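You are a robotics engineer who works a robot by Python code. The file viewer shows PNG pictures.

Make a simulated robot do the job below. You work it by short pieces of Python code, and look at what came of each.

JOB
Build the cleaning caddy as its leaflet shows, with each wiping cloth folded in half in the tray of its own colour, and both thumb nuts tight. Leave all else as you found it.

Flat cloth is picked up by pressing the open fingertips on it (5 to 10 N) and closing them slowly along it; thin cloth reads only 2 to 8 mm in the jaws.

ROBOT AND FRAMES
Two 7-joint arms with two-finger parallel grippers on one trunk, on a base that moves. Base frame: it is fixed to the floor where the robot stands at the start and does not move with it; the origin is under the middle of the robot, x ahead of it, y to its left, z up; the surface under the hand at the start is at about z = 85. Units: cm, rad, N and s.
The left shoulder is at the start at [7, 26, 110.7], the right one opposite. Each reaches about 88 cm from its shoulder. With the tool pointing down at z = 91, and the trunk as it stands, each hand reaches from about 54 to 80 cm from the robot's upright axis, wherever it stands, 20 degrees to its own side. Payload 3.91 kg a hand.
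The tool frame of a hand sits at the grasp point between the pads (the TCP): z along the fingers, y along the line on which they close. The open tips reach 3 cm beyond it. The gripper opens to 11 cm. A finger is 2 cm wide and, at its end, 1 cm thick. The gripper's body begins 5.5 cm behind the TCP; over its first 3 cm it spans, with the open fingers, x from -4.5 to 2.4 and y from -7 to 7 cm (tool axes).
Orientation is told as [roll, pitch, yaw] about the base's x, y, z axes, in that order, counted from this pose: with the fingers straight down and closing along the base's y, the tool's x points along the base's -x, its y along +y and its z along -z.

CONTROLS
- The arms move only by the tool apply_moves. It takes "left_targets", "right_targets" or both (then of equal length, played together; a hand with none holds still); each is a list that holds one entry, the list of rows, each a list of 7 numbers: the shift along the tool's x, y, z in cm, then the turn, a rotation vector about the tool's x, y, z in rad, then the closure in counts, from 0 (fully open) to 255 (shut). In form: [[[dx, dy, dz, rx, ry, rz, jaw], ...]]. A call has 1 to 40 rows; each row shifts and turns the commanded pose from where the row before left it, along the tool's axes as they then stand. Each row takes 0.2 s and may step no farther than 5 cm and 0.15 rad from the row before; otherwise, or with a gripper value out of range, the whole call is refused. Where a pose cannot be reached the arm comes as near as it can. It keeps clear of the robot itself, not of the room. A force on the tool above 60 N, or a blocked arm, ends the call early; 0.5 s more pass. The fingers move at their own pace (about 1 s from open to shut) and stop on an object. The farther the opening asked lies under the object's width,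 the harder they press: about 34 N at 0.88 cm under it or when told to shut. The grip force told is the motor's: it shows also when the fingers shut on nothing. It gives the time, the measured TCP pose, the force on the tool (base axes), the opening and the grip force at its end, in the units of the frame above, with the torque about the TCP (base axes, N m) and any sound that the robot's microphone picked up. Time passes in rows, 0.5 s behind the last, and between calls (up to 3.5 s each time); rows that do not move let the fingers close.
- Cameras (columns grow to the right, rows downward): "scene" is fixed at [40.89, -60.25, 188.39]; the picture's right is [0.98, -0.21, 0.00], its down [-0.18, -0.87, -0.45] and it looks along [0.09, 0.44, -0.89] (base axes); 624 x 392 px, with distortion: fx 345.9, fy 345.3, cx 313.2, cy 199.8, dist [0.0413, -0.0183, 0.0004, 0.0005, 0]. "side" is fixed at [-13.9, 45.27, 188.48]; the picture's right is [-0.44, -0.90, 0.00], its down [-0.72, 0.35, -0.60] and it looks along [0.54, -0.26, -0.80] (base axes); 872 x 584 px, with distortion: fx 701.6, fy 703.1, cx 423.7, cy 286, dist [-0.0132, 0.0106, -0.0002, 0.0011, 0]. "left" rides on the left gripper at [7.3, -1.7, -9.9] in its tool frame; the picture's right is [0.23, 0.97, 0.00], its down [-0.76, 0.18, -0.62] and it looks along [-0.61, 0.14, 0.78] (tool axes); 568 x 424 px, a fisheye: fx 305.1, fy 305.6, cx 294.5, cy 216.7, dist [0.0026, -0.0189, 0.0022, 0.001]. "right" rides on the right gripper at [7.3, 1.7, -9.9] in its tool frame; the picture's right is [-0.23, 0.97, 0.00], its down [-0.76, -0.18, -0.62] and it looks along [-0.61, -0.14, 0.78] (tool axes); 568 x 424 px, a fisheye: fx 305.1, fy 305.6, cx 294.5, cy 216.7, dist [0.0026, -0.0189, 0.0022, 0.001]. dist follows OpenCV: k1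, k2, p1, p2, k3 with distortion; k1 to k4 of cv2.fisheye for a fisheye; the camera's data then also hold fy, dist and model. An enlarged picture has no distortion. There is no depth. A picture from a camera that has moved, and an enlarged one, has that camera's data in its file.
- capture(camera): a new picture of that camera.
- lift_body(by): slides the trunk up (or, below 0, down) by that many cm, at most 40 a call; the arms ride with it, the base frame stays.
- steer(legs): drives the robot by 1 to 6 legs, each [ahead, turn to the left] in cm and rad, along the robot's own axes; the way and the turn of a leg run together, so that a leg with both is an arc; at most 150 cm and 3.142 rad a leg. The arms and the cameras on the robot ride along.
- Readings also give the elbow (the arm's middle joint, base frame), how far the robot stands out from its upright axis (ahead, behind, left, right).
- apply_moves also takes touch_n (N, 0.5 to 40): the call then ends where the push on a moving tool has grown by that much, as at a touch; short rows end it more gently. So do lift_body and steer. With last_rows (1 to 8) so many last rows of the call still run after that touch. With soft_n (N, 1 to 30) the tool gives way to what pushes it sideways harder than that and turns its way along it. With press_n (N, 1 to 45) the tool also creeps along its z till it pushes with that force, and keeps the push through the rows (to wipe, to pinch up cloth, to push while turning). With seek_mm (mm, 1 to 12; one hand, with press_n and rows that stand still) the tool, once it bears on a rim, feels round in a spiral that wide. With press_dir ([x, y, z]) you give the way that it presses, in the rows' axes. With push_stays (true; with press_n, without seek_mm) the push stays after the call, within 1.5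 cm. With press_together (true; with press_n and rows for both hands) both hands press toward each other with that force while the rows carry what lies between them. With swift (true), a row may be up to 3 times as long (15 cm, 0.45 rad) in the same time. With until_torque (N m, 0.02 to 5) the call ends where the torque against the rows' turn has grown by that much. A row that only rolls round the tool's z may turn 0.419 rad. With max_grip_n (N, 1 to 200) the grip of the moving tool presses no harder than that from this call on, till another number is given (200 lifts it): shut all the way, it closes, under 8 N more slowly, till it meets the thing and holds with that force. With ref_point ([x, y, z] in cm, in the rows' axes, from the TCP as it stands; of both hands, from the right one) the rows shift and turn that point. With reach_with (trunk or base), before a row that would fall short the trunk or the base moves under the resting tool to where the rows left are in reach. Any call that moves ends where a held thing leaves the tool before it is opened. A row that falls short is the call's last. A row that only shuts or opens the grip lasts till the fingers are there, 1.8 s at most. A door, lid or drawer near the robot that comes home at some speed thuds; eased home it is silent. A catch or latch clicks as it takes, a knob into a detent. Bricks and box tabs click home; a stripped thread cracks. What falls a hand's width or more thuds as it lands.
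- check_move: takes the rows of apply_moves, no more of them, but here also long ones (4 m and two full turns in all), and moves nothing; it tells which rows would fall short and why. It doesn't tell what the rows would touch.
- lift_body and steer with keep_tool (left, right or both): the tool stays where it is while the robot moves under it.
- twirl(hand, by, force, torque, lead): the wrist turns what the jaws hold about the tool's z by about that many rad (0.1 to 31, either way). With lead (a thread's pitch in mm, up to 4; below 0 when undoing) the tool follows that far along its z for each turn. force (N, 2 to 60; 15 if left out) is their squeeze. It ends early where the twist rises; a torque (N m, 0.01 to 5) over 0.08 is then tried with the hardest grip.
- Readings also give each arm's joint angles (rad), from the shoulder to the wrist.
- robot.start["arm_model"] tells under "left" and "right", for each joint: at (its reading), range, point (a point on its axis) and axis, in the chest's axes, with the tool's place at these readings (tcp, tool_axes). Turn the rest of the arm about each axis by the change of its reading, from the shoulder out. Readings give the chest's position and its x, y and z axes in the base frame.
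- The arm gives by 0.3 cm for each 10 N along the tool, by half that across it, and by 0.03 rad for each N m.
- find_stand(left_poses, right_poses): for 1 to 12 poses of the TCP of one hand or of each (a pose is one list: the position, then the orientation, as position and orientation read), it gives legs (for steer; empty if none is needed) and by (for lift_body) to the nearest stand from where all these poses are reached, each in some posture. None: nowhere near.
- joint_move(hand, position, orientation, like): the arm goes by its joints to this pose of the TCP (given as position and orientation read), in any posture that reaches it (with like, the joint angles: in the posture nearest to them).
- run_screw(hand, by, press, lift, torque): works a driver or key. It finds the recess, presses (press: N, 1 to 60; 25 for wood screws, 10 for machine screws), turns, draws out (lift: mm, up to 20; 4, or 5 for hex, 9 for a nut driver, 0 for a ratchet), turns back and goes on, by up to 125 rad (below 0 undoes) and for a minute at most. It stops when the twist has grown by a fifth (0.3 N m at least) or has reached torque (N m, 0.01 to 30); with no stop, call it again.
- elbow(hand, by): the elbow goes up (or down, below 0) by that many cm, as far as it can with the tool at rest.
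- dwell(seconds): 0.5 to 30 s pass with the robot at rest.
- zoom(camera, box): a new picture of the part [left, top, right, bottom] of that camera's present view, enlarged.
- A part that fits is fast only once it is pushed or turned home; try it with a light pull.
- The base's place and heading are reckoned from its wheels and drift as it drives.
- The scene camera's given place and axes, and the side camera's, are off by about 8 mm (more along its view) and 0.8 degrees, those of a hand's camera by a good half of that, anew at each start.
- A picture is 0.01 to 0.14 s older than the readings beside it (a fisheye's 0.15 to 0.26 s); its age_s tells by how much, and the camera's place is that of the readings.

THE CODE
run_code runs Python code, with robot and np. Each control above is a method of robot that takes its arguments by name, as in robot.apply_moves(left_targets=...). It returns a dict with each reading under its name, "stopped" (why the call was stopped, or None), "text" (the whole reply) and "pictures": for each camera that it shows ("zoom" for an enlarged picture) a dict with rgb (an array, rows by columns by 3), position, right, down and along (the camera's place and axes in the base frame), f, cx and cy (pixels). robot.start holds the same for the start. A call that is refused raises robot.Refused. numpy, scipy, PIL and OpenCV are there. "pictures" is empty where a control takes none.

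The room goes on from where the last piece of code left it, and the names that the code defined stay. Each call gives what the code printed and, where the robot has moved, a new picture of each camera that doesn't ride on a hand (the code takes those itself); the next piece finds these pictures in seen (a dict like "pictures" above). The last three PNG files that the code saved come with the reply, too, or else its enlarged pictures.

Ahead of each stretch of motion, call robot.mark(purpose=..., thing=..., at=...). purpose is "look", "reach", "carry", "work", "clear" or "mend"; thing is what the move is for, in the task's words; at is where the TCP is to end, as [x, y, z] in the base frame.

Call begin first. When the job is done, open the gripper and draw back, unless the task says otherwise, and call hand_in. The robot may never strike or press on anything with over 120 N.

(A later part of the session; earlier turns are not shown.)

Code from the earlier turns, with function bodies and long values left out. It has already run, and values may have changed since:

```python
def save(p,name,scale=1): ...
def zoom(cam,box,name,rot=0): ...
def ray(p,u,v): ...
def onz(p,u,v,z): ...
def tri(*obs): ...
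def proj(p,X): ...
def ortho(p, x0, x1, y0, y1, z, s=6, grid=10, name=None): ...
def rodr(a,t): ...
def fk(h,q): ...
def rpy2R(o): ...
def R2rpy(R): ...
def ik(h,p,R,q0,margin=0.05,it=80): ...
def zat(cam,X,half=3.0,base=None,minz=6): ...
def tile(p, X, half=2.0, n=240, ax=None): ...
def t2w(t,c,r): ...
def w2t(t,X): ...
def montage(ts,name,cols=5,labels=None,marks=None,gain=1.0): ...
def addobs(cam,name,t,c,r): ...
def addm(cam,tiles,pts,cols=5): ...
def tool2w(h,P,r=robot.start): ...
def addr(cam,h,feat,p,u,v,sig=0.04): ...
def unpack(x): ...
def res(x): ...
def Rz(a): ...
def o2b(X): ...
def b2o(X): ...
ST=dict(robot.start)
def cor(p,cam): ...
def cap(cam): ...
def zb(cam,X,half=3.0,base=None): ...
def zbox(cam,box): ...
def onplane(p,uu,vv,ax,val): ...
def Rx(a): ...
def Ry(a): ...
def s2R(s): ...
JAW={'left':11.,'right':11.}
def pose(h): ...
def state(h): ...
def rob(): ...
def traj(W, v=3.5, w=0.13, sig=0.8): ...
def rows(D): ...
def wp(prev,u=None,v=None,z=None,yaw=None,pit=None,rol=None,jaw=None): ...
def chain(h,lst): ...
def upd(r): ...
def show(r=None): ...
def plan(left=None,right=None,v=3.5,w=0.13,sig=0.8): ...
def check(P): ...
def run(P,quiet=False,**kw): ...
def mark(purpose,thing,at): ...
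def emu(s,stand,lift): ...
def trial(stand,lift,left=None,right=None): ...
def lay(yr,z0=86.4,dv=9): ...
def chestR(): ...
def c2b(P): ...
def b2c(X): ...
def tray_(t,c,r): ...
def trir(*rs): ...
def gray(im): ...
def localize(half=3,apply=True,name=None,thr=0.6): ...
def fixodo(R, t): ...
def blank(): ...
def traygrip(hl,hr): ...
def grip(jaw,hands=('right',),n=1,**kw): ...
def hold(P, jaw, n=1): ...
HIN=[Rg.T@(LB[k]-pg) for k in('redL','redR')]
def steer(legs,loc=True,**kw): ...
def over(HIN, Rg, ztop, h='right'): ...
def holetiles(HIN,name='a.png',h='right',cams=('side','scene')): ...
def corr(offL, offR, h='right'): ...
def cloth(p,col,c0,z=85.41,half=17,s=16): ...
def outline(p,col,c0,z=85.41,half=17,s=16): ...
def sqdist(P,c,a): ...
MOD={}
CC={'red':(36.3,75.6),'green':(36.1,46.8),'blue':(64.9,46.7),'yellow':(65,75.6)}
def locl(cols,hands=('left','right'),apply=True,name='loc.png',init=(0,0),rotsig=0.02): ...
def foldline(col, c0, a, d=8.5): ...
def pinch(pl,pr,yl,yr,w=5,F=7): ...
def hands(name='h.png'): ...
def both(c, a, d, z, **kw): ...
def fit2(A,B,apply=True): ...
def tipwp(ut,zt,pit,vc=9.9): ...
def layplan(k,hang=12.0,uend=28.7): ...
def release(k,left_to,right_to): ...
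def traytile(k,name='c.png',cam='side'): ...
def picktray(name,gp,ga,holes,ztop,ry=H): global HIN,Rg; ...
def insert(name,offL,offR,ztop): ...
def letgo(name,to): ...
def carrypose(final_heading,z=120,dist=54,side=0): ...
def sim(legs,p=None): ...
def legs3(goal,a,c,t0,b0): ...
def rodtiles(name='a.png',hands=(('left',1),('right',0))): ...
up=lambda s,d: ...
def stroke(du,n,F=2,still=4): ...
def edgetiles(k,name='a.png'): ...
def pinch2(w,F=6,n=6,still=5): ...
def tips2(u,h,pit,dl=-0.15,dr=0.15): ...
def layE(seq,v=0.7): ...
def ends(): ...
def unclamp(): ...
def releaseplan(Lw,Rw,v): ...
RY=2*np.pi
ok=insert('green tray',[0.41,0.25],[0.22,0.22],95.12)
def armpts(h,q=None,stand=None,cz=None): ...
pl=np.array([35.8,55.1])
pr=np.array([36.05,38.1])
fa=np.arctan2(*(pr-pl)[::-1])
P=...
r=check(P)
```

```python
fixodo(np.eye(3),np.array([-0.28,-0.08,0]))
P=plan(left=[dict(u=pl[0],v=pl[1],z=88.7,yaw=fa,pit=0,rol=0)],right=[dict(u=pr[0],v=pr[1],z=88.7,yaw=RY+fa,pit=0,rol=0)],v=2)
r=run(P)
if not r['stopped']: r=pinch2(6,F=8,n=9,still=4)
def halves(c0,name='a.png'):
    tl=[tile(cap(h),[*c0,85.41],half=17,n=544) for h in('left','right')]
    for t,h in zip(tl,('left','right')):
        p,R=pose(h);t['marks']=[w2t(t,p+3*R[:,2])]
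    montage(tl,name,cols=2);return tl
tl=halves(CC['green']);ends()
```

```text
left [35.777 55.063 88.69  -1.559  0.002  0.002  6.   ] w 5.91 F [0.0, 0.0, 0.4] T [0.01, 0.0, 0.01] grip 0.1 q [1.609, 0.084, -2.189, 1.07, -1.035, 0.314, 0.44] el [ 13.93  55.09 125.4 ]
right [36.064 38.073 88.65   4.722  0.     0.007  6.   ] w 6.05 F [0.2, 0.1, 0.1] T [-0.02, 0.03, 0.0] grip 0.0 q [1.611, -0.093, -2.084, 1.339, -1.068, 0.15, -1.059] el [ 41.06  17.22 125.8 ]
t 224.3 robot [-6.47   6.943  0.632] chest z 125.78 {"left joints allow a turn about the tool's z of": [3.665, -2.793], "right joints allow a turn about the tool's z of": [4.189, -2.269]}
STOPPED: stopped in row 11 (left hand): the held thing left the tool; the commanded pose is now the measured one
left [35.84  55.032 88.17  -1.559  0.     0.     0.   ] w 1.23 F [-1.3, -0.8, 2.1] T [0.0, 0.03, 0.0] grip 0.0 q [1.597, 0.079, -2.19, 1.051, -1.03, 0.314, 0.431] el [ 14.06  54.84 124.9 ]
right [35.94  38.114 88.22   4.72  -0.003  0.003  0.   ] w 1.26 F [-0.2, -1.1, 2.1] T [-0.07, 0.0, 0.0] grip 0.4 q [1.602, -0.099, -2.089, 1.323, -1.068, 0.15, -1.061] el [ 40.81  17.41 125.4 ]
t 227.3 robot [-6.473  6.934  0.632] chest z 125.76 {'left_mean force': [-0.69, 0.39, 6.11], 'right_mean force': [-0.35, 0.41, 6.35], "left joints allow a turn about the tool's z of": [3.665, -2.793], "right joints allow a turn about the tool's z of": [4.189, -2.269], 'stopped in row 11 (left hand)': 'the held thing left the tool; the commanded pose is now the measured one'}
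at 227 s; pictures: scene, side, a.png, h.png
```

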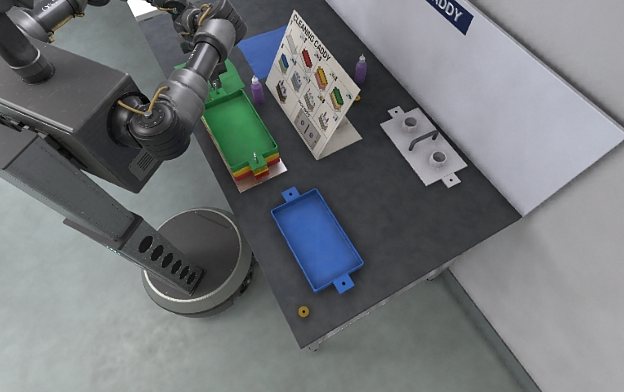

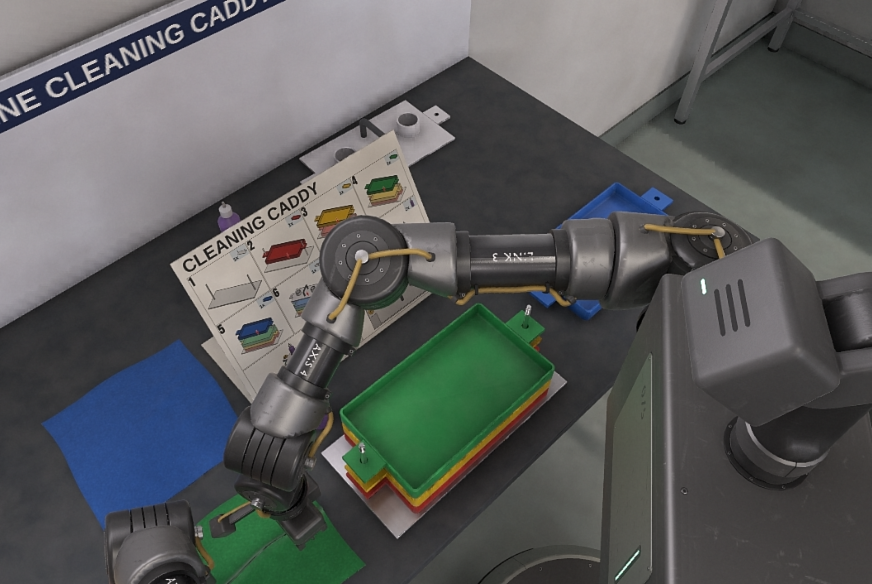

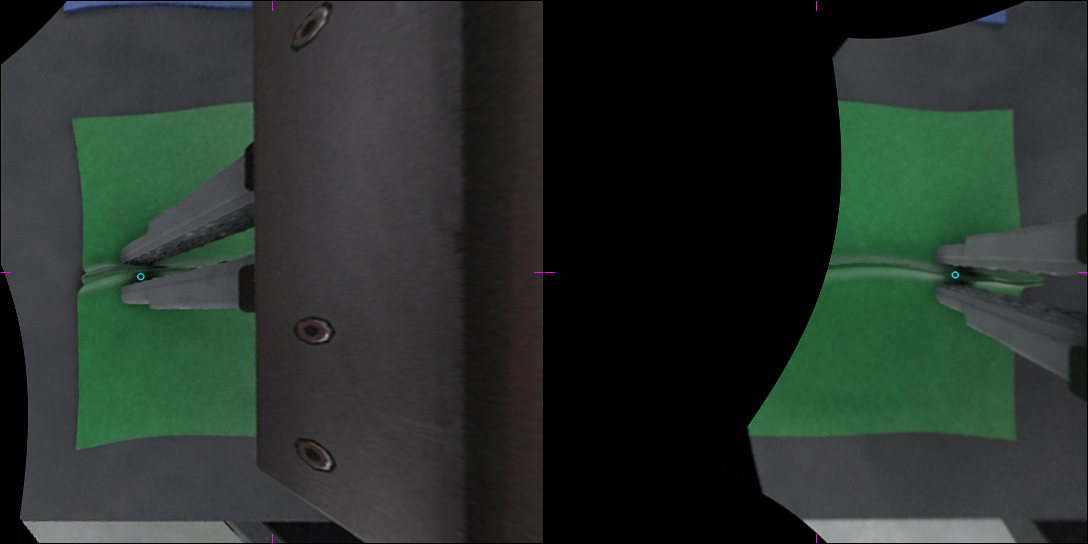

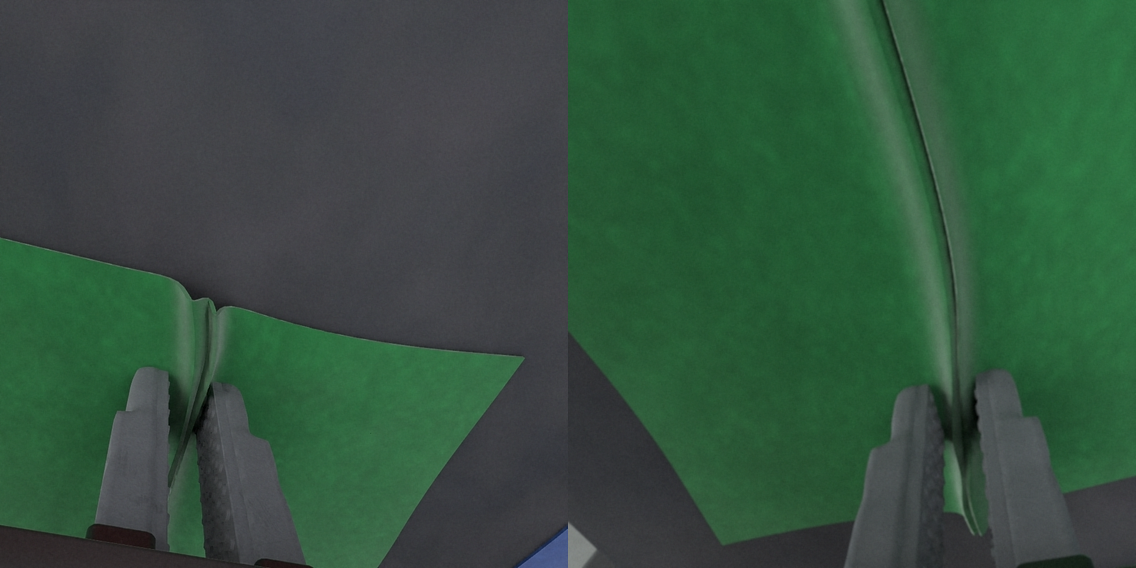

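```python
c=int(round(255*(1-1.2/11)));rw=[[0,0,0,0,0,0,c]]*2+[[0,0,0,0,0,0,255]]*3
r=robot.apply_moves(left_targets=[rw],right_targets=[rw],press_n=6);upd(r);JAW['left']=JAW['right']=0;show(r)
ends()
```

```text
left [35.891 55.058 88.16  -1.559 -0.003  0.     0.   ] w 0.31 F [-0.3, -1.0, 6.1] T [0.0, 0.02, -0.01] grip 16.0 q [1.593, 0.079, -2.189, 1.047, -1.028, 0.314, 0.429] el [ 14.    54.96 124.9 ]
right [35.947 38.133 88.21   4.719 -0.007  0.007  0.   ] w 0.31 F [0.3, 0.8, 6.5] T [-0.08, -0.03, -0.01] grip 8.7 q [1.6, -0.099, -2.087, 1.325, -1.066, 0.141, -1.059] el [ 40.81  17.41 125.4 ]
t 238.2 robot [-6.47   6.943  0.632] chest z 125.78 {'left_mean force': [-0.32, -1.14, 6.12], 'right_mean force': [0.31, 0.63, 6.29], "left joints allow a turn about the tool's z of": [3.665, -2.967], "right joints allow a turn about the tool's z of": [4.189, -2.269]}
at 238 s; pictures: scene, side, h.png
```

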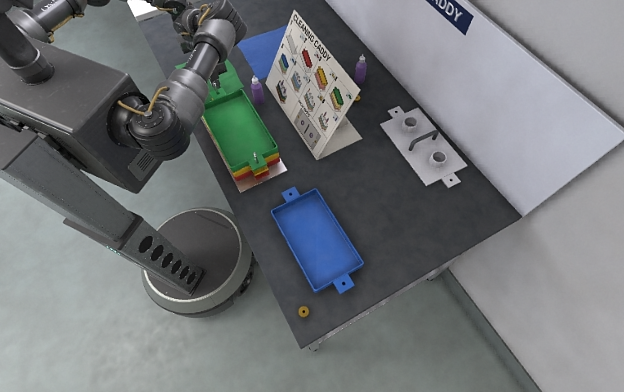

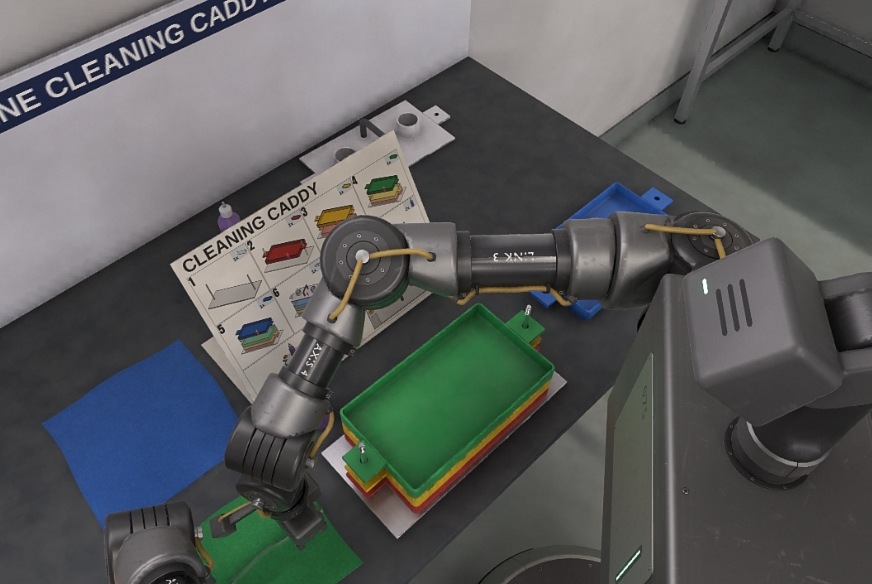

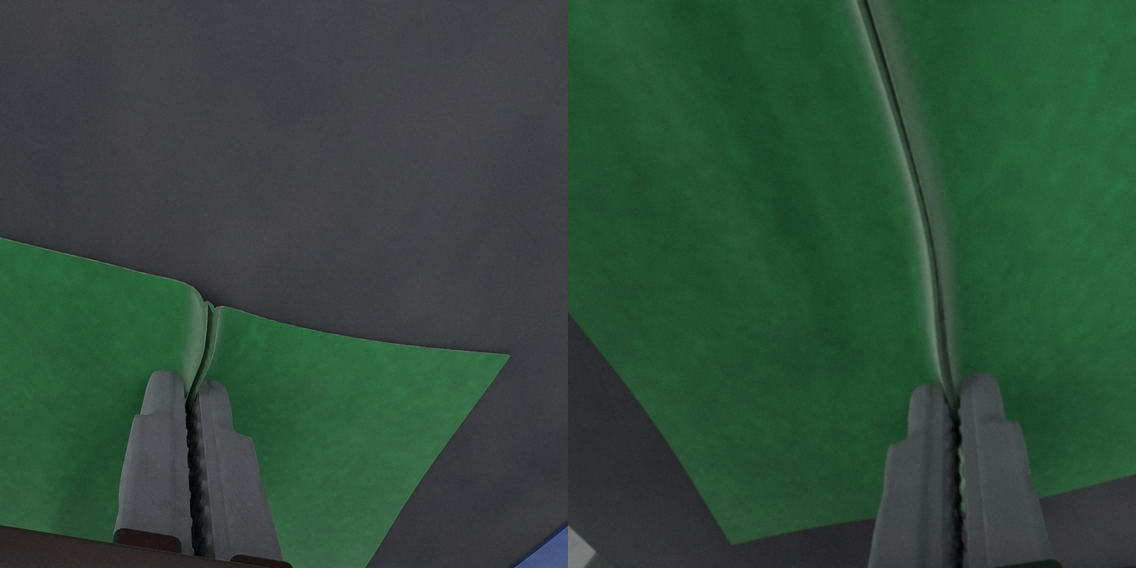

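```python
def jawpress(ws,F=6,still=2):
    cs=[int(round(255*(1-w/11))) for w in ws];rw=[[0,0,0,0,0,0,cs[0]]]*still+[[0,0,0,0,0,0,c] for c in cs[1:]]
    r=robot.apply_moves(left_targets=[rw],right_targets=[rw],press_n=F);upd(r);JAW['left']=JAW['right']=ws[-1];show(r);return r
mark('mend','green wiping cloth',state('right'))
r=jawpress([0,1.5,2.5,3.5,4.3],F=6,still=1)
tl=halves(CC['green']);ends();save(zb('side',[36,44,86],8),'b.png')
```

```text
left [35.98  55.039 88.17  -1.559 -0.005  0.002  4.3  ] w 4.31 F [1.7, 0.5, 6.1] T [-0.01, 0.07, 0.0] grip 0.1 q [1.593, 0.077, -2.189, 1.045, -1.028, 0.312, 0.428] el [ 14.06  54.84 124.9 ]
right [36.041 38.133 88.21   4.717 -0.002  0.009  4.3  ] w 4.23 F [-0.2, 0.6, 6.8] T [-0.03, 0.0, -0.01] grip 0.1 q [1.6, -0.096, -2.087, 1.323, -1.065, 0.147, -1.063] el [ 40.9   17.38 125.4 ]
t 239.8 robot [-6.47   6.943  0.632] chest z 125.79 {'left_mean force': [1.61, 0.21, 5.94], 'right_mean force': [-0.08, 0.35, 5.7], "left joints allow a turn about the tool's z of": [3.665, -2.967], "right joints allow a turn about the tool's z of": [4.189, -2.269]}
at 240 s; pictures: scene, side, a.png, h.png, b.png
```

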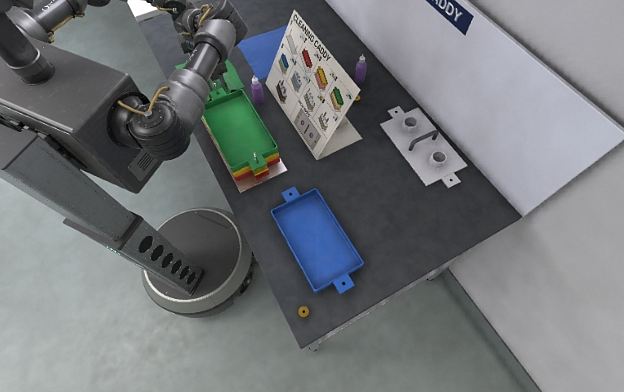

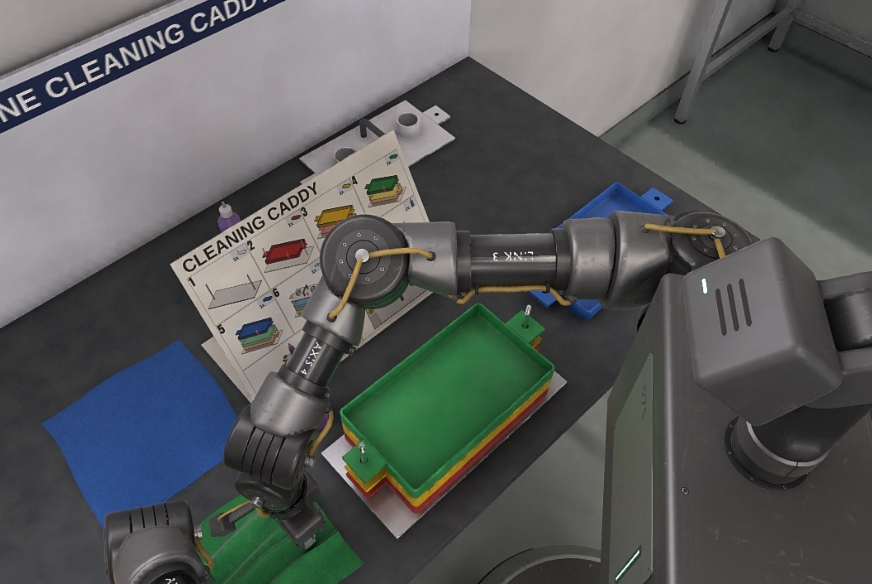

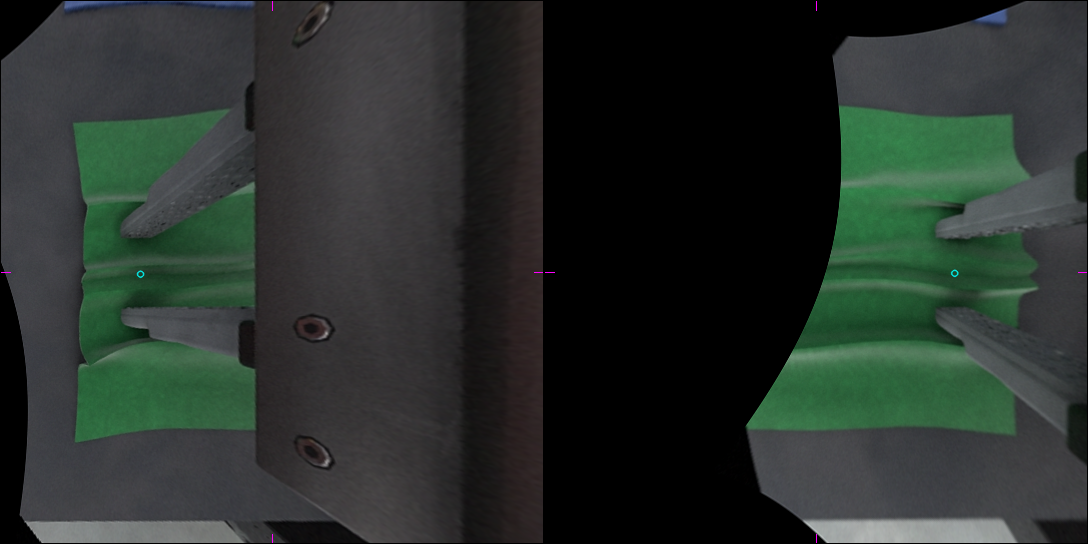

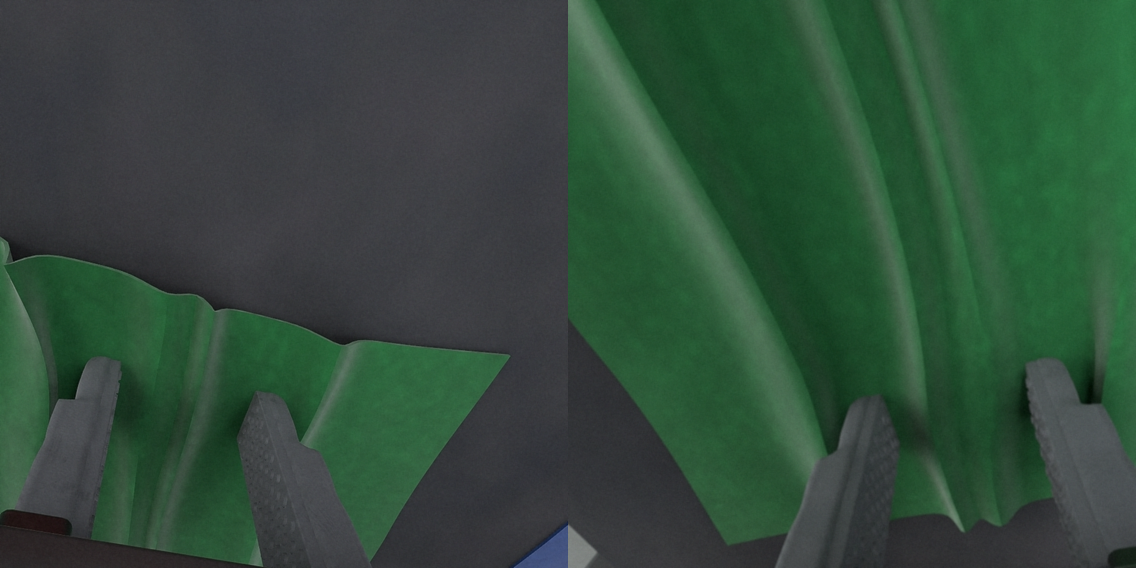

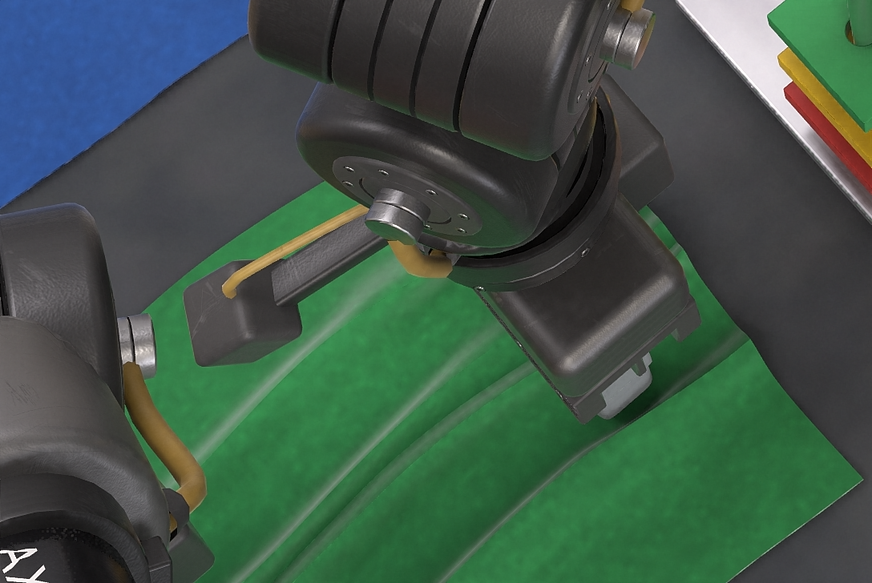

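```python
r=jawpress([4.3,5.0,5.8],F=6,still=1)
sl,sr=state('left'),state('right')
def seqrows(h,lst):
    s=state(h);D=[s]
    for d in lst: D.append(wp(D[-1],**d))
    return np.array(D)
P={h:seqrows(h,[dict(z=89.0),dict(z=89.3),dict(jaw=3.3),dict(z=89.0,u=p[0]+0.05),dict(z=88.7)]) for h,p in(('left',pl),('right',pr))}
run(P)
tl=halves(CC['green']);ends()
```

```text
left [36.011 55.039 88.18  -1.559 -0.009  0.002  5.8  ] w 5.71 F [3.4, 1.1, 5.4] T [-0.05, 0.04, 0.02] grip 0.1 q [1.593, 0.08, -2.187, 1.051, -1.026, 0.307, 0.431] el [ 14.    54.96 124.9 ]
right [36.057 38.149 88.21   4.715  0.     0.003  5.8  ] w 5.71 F [-0.1, -0.4, 6.8] T [0.02, -0.06, 0.01] grip 0.1 q [1.6, -0.099, -2.087, 1.316, -1.068, 0.152, -1.065] el [ 40.81  17.41 125.3 ]
t 240.9 robot [-6.47   6.943  0.632] chest z 125.78 {'left_mean force': [2.56, 0.53, 5.96], 'right_mean force': [-0.17, 0.16, 5.95], "left joints allow a turn about the tool's z of": [3.665, -2.967], "right joints allow a turn about the tool's z of": [4.189, -2.269]}
left [35.701 55.088 88.39  -1.559 -0.007  0.002  3.3  ] w 3.36 F [-0.1, 0.0, 0.1] T [0.02, -0.02, 0.0] grip 0.1 q [1.6, 0.093, -2.176, 1.075, -1.033, 0.295, 0.438] el [ 13.68  55.28 125.2 ]
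right [36.073 38.134 88.47   4.715  0.004  0.004  3.3  ] w 3.36 F [-0.2, 0.0, 0.1] T [-0.01, -0.03, 0.0] grip 0.1 q [1.604, -0.094, -2.082, 1.325, -1.073, 0.154, -1.063] el [ 41.    17.35 125.5 ]
t 243.2 robot [-6.47   6.943  0.632] chest z 125.78 {"left joints allow a turn about the tool's z of": [3.665, -2.793], "right joints allow a turn about the tool's z of": [4.189, -2.269]}
at 243 s; pictures: scene, side, a.png, h.png
```

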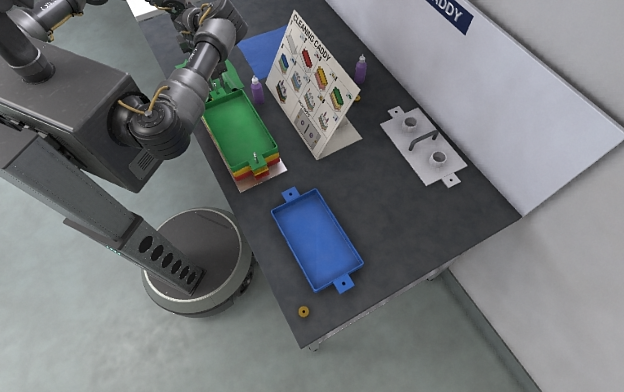

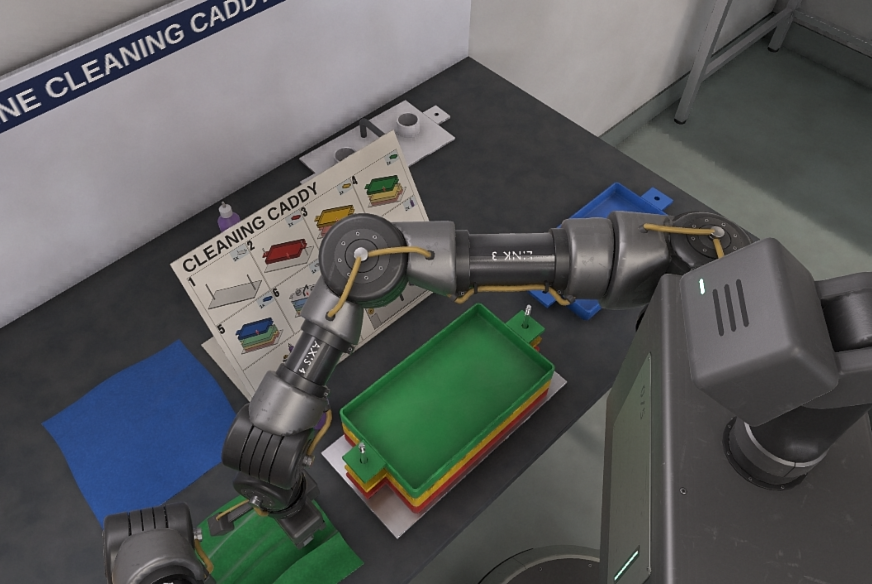

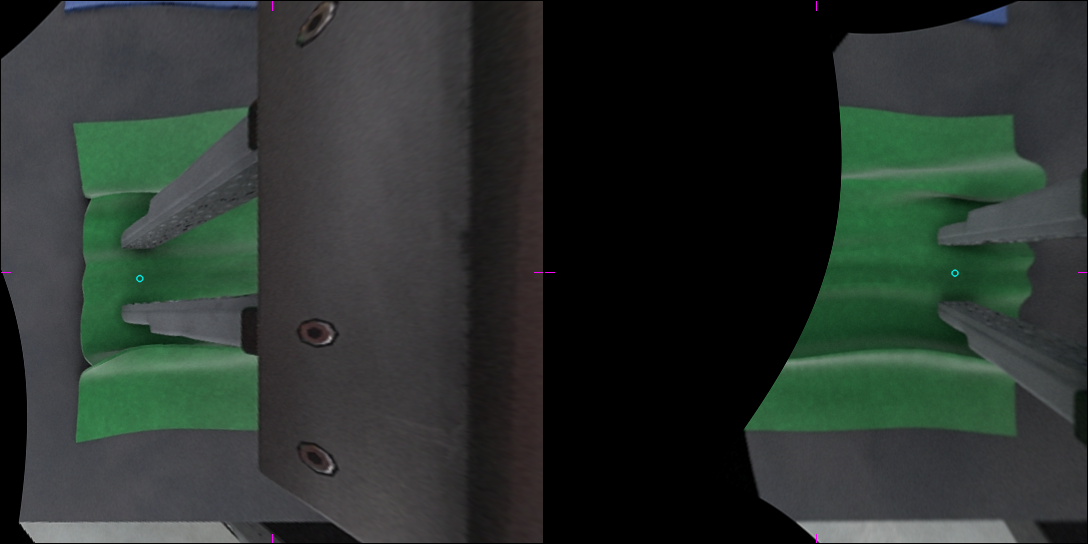

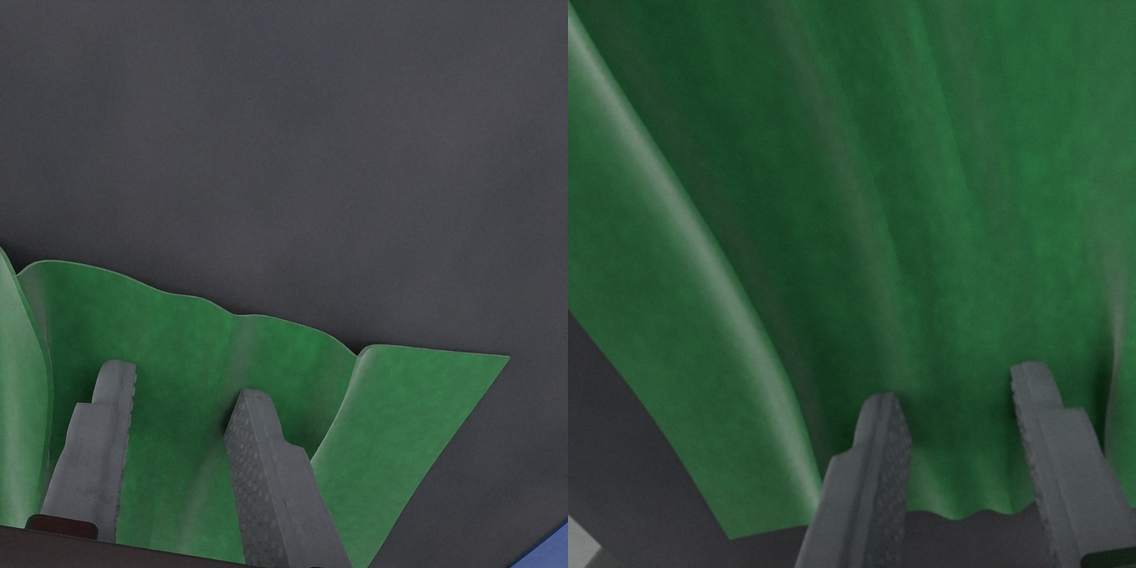

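```python
P={h:seqrows(h,[dict(z=89.1,u=u_,pit=0),dict(jaw=2.1),dict(z=88.6)]) for h,u_ in(('left',35.92),('right',36.15))}
run(P)
r=jawpress([2.1,1.5,0.8,0],F=8,still=4)
tl=halves(CC['green']);ends()
```

```text
left [35.932 55.086 88.6   -1.559  0.005 -0.002  2.1  ] w 2.16 F [-0.2, 0.1, -0.4] T [0.0, -0.03, 0.0] grip 0.1 q [1.6, 0.077, -2.182, 1.045, -1.045, 0.321, 0.424] el [ 14.06  54.84 125.1 ]
right [36.165 38.188 88.61   4.715 -0.004  0.005  2.1  ] w 2.07 F [0.0, 0.0, -0.1] T [-0.01, 0.0, 0.0] grip 0.0 q [1.607, -0.094, -2.08, 1.326, -1.075, 0.15, -1.061] el [ 41.    17.35 125.7 ]
t 244.4 robot [-6.47   6.943  0.632] chest z 125.78 {"left joints allow a turn about the tool's z of": [3.665, -2.793], "right joints allow a turn about the tool's z of": [4.189, -2.269]}
STOPPED: stopped in row 6 (left hand): the held thing left the tool; the commanded pose is now the measured one
left [36.014 55.112 88.17  -1.557  0.     0.003  0.   ] w 0.87 F [-0.6, -0.6, 2.3] T [-0.02, -0.06, 0.01] grip 0.0 q [1.592, 0.073, -2.183, 1.035, -1.04, 0.312, 0.421] el [ 14.12  54.71 124.8 ]
right [36.026 38.149 88.22   4.715 -0.004  0.007  0.   ] w 0.87 F [-0.3, -0.9, 2.2] T [-0.06, 0.01, 0.0] grip 0.6 q [1.599, -0.096, -2.082, 1.323, -1.072, 0.143, -1.063] el [ 40.9   17.38 125.29]
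t 246.5 robot [-6.473  6.934  0.632] chest z 125.76 {'left_mean force': [-0.03, 0.51, 5.29], 'right_mean force': [-0.25, 0.39, 5.97], "left joints allow a turn about the tool's z of": [3.665, -2.967], "right joints allow a turn about the tool's z of": [4.189, -2.269], 'stopped in row 6 (left hand)': 'the held thing left the tool; the commanded pose is now the measured one'}
at 246 s; pictures: scene, side, a.png, h.png
```

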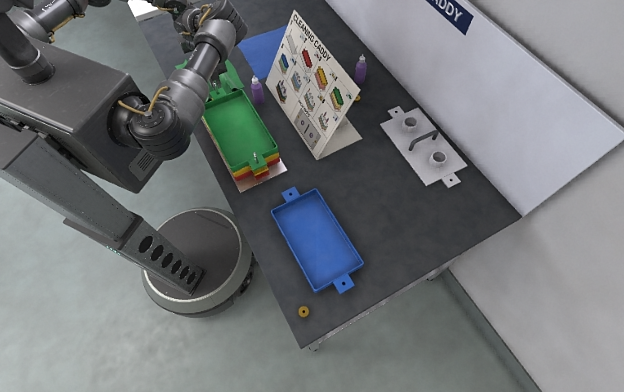

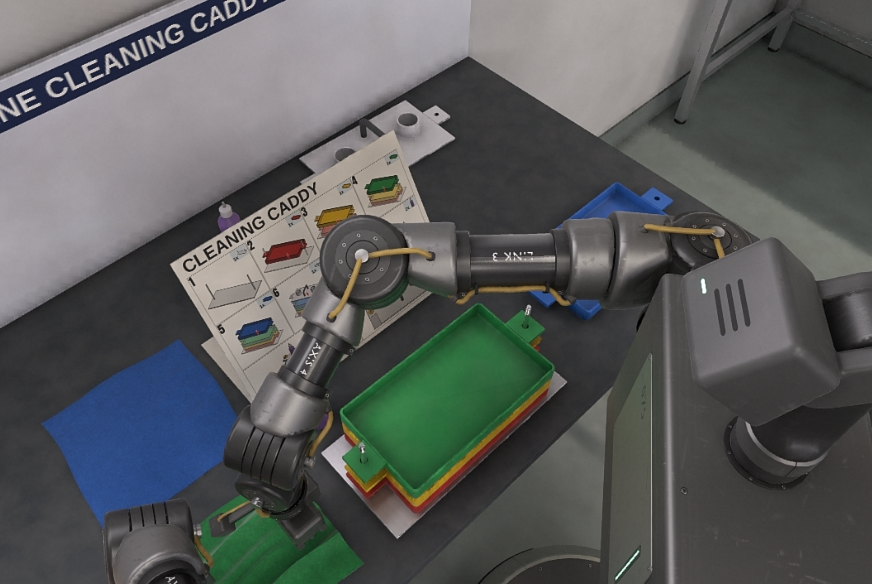

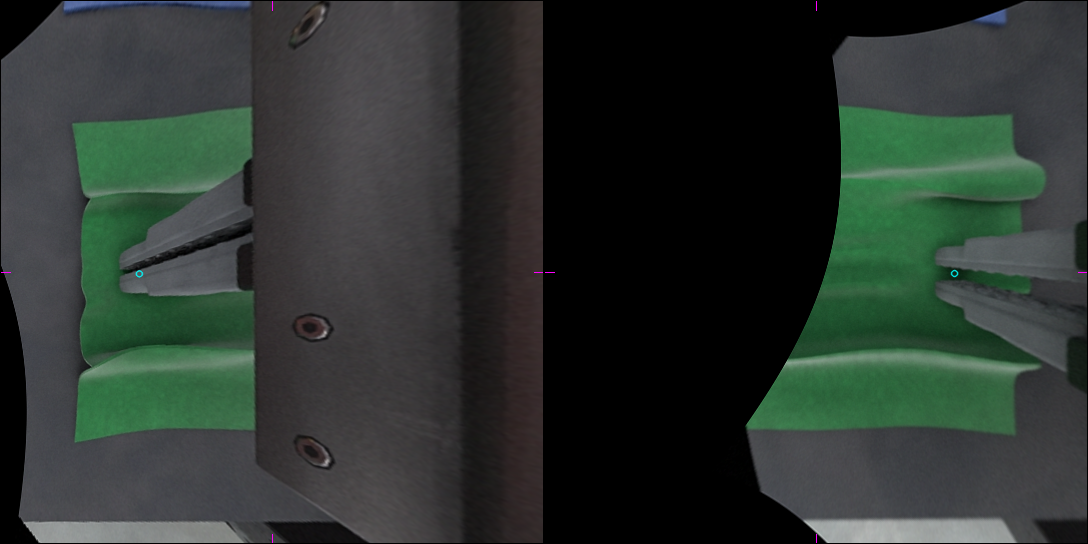

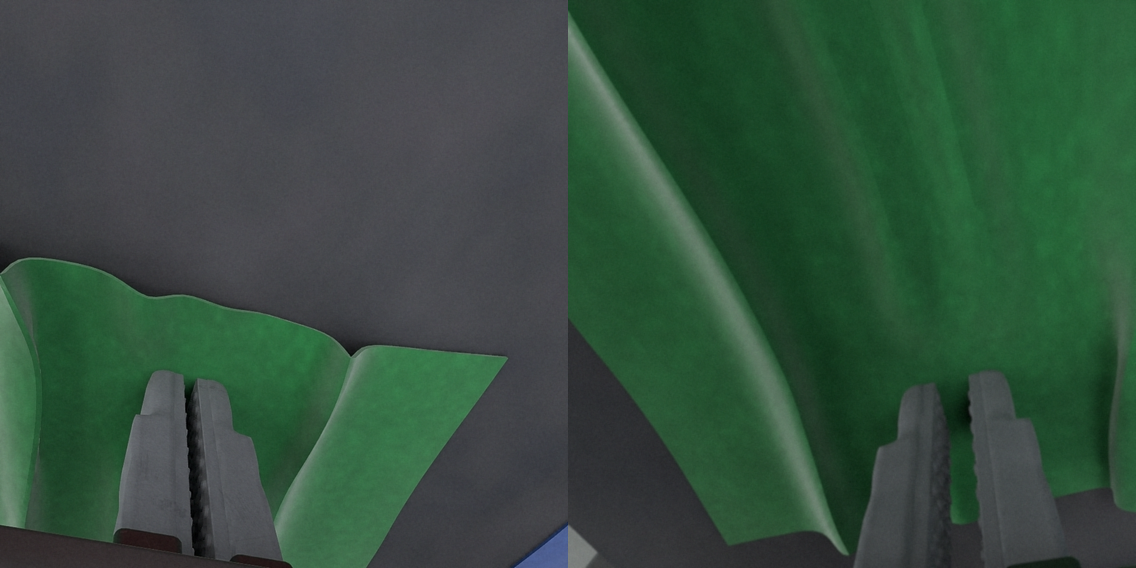

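```python
JAW['left']=JAW['right']=0.8
P={h:seqrows(h,[dict(z=89.1,u=u_,pit=0),dict(jaw=4.0),dict(z=88.6)]) for h,u_ in(('left',35.92),('right',36.12))}
run(P)
r=jawpress([4.0,4.5,4.9,4.4,3.9,3.4,2.9,2.4,1.9],F=7,still=4)
tl=halves(CC['green']);ends()
```

```text
left [36.039 55.188 88.46  -1.557  0.002  0.003  4.   ] w 3.98 F [0.0, -0.2, -0.1] T [0.03, 0.0, 0.0] grip 0.1 q [1.597, 0.077, -2.178, 1.042, -1.047, 0.312, 0.422] el [ 14.06  54.84 125.  ]
right [36.24  38.226 88.48   4.716  0.005  0.011  4.   ] w 3.98 F [0.2, 0.1, -0.2] T [-0.02, 0.04, 0.01] grip 0.2 q [1.604, -0.087, -2.077, 1.326, -1.07, 0.148, -1.068] el [ 41.15  17.19 125.5 ]
t 247.8 robot [-6.47   6.943  0.632] chest z 125.78 {"left joints allow a turn about the tool's z of": [3.665, -2.793], "right joints allow a turn about the tool's z of": [4.189, -2.269]}
left [35.989 55.099 88.16  -1.555 -0.002  0.007  1.9  ] w 1.96 F [-1.1, 0.2, 8.1] T [0.0, -0.02, -0.03] grip 1.1 q [1.588, 0.075, -2.176, 1.033, -1.045, 0.304, 0.419] el [ 14.12  54.71 124.7 ]
right [36.079 38.184 88.21   4.715  0.     0.009  1.9  ] w 1.96 F [-0.1, -0.8, 5.5] T [-0.08, 0.0, 0.0] grip 2.4 q [1.597, -0.096, -2.08, 1.318, -1.07, 0.145, -1.068] el [ 41.    17.35 125.2 ]
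t 252.1 robot [-6.47   6.943  0.632] chest z 125.78 {'left_mean force': [0.2, 0.32, 6.27], 'right_mean force': [-0.08, 0.19, 6.22], "left joints allow a turn about the tool's z of": [3.665, -2.967], "right joints allow a turn about the tool's z of": [4.189, -2.269]}
at 252 s; pictures: scene, side, a.png, h.png
```

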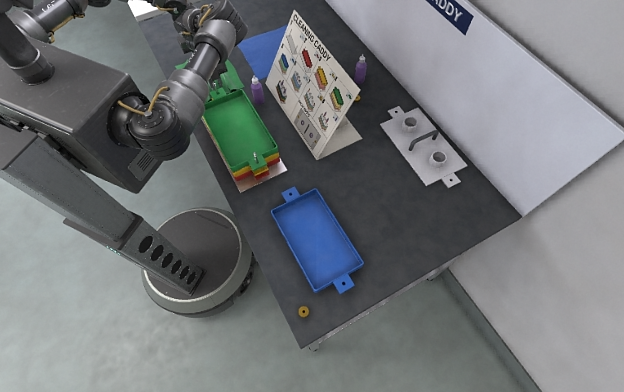

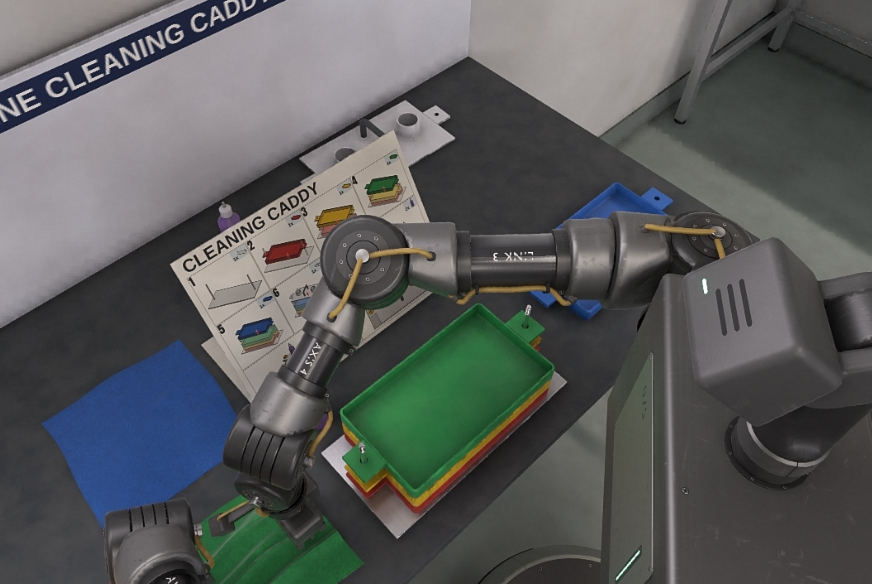

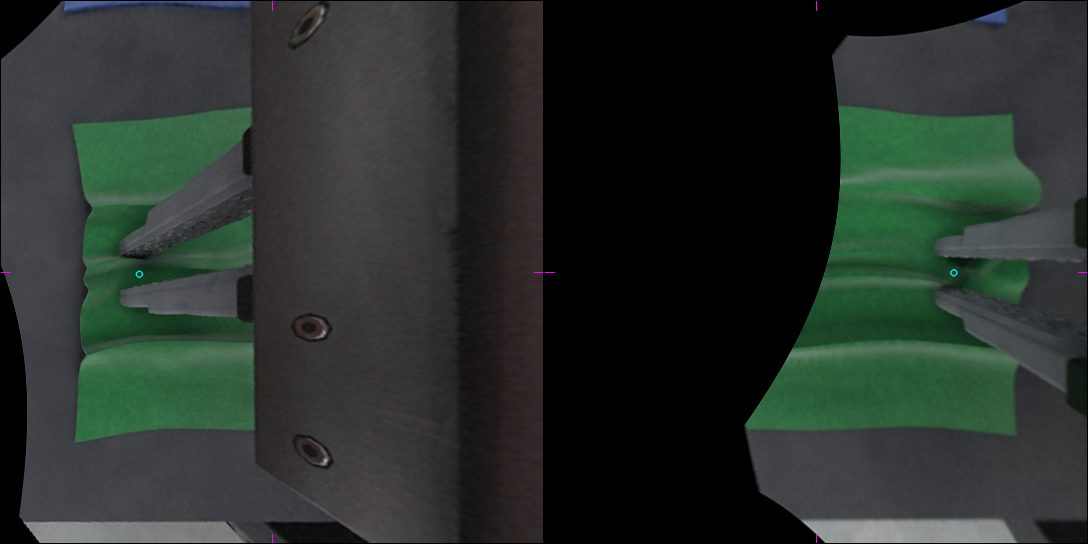

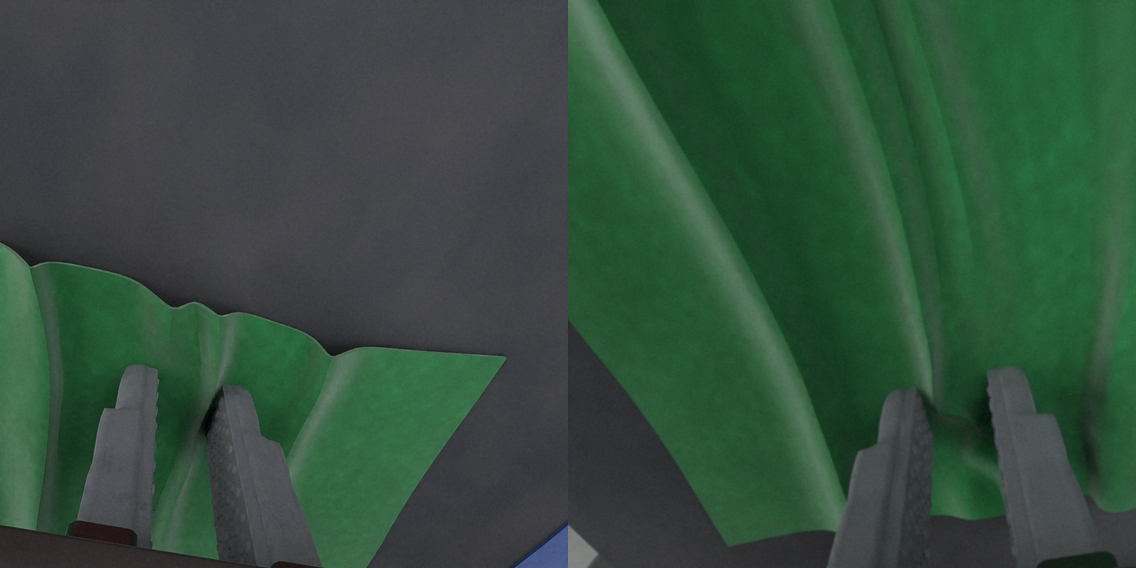

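```python
P={h:seqrows(h,[dict(z=89.0,u=u_,pit=0,rol=0),dict(z=89.8),dict(jaw=5.2),dict(z=89.2),dict(z=88.7)]) for h,u_ in(('left',35.92),('right',36.08))}
run(P)
r=jawpress([5.2,4.6,4.0,3.4,2.8,2.2,1.6],F=11,still=5)
tl=halves(CC['green']);ends()
```

```text
left [35.944 55.124 88.35  -1.557  0.007 -0.009  5.2  ] w 5.21 F [0.2, 0.1, 0.0] T [0.01, 0.02, 0.0] grip 0.0 q [1.59, 0.077, -2.169, 1.028, -1.056, 0.321, 0.408] el [ 14.06  54.84 124.8 ]
right [36.187 38.223 88.38   4.715  0.005 -0.     5.2  ] w 5.21 F [-0.1, -0.2, 0.1] T [0.02, -0.01, 0.0] grip 0.0 q [1.6, -0.096, -2.079, 1.312, -1.079, 0.157, -1.073] el [ 40.9   17.38 125.4 ]
t 253.9 robot [-6.47   6.943  0.632] chest z 125.78 {"left joints allow a turn about the tool's z of": [3.665, -2.793], "right joints allow a turn about the tool's z of": [4.189, -2.269]}
left [35.865 55.108 88.16  -1.554 -0.002  0.     1.6  ] w 1.68 F [-0.5, -0.1, 11.4] T [-0.01, -0.03, -0.01] grip 2.7 q [1.583, 0.08, -2.168, 1.03, -1.049, 0.305, 0.412] el [ 13.96  54.87 124.5 ]
right [36.082 38.194 88.2    4.714  0.     0.007  1.6  ] w 1.62 F [-0.6, 0.7, 10.4] T [0.02, 0.01, 0.0] grip 3.4 q [1.593, -0.098, -2.08, 1.309, -1.075, 0.148, -1.073] el [ 40.9   17.38 125.1 ]
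t 257.7 robot [-6.47   6.943  0.632] chest z 125.79 {'left_mean force': [-1.31, 0.02, 10.14], 'right_mean force': [0.3, 0.46, 10.28], "left joints allow a turn about the tool's z of": [3.665, -2.967], "right joints allow a turn about the tool's z of": [4.189, -2.094]}
at 258 s; pictures: scene, side, a.png, h.png
```

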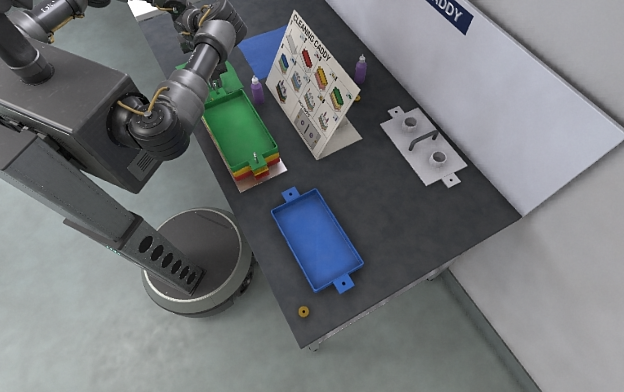

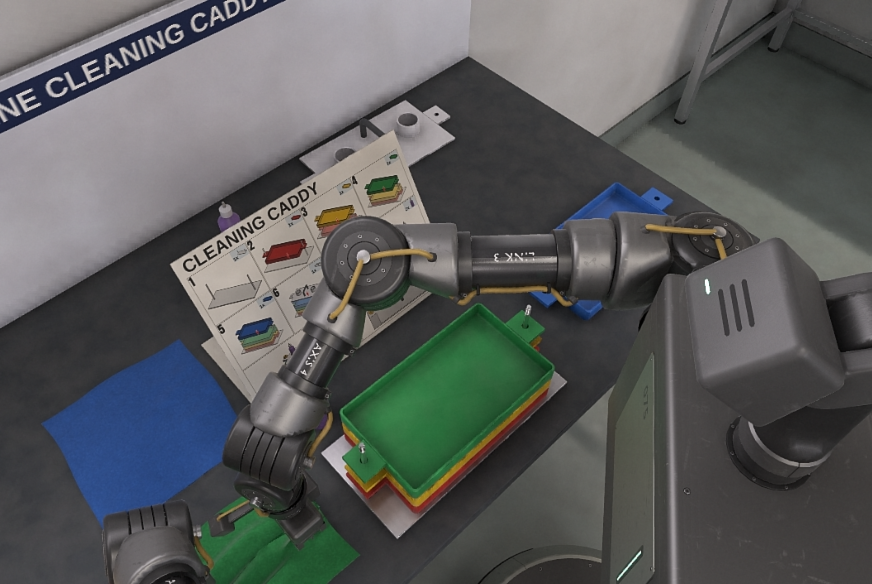

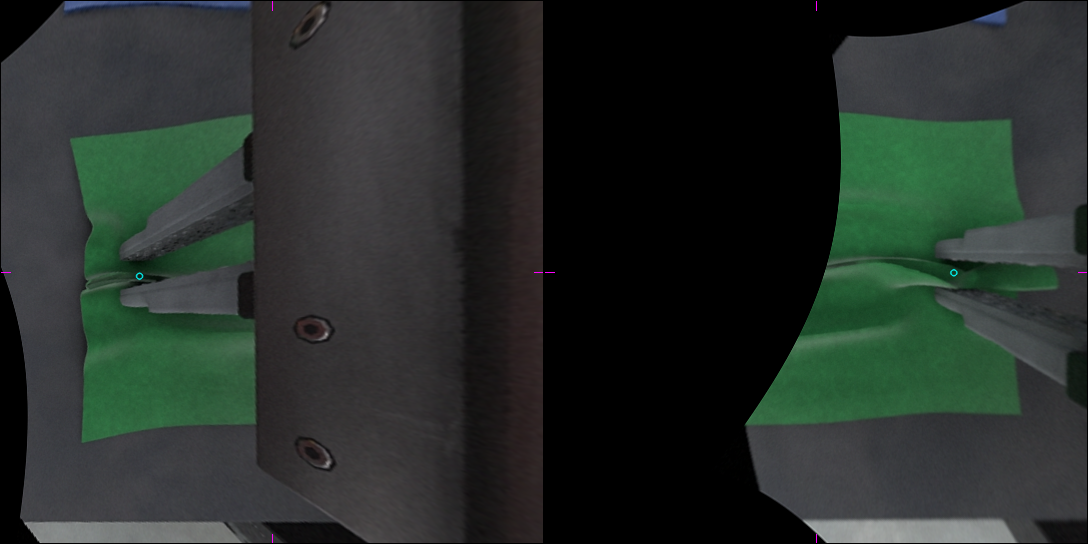

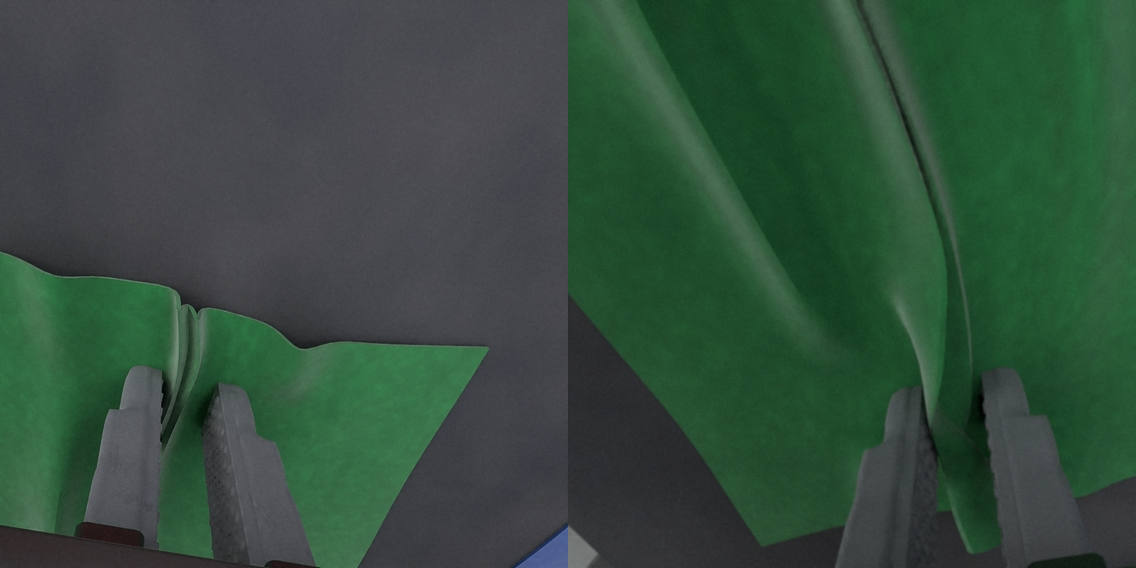

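```python
r=jawpress([1.6,1.0,0],F=8,still=1)
tl=halves(CC['green']);ends()
```

```text
left [35.78  55.104 88.17  -1.554  0.007 -0.002  0.   ] w 0.36 F [-3.6, -1.8, 7.9] T [-0.07, 0.05, 0.01] grip 6.9 q [1.583, 0.077, -2.168, 1.023, -1.058, 0.312, 0.408] el [ 14.06  54.84 124.5 ]
right [36.294 38.198 88.47   4.714  0.     0.     0.   ] w 0.28 F [3.6, 0.9, 8.3] T [-0.07, -0.12, 0.02] grip 33.6 q [1.599, -0.098, -2.08, 1.302, -1.082, 0.159, -1.077] el [ 40.81  17.41 125.3 ]
t 263.5 robot [-6.47   6.943  0.632] chest z 125.78 {'left_mean force': [-3.26, -1.56, 8.21], 'right_mean force': [2.92, 1.09, 8.77], "left joints allow a turn about the tool's z of": [3.665, -2.967], "right joints allow a turn about the tool's z of": [4.189, -2.269]}
at 264 s; pictures: scene, side, a.png, h.png
```

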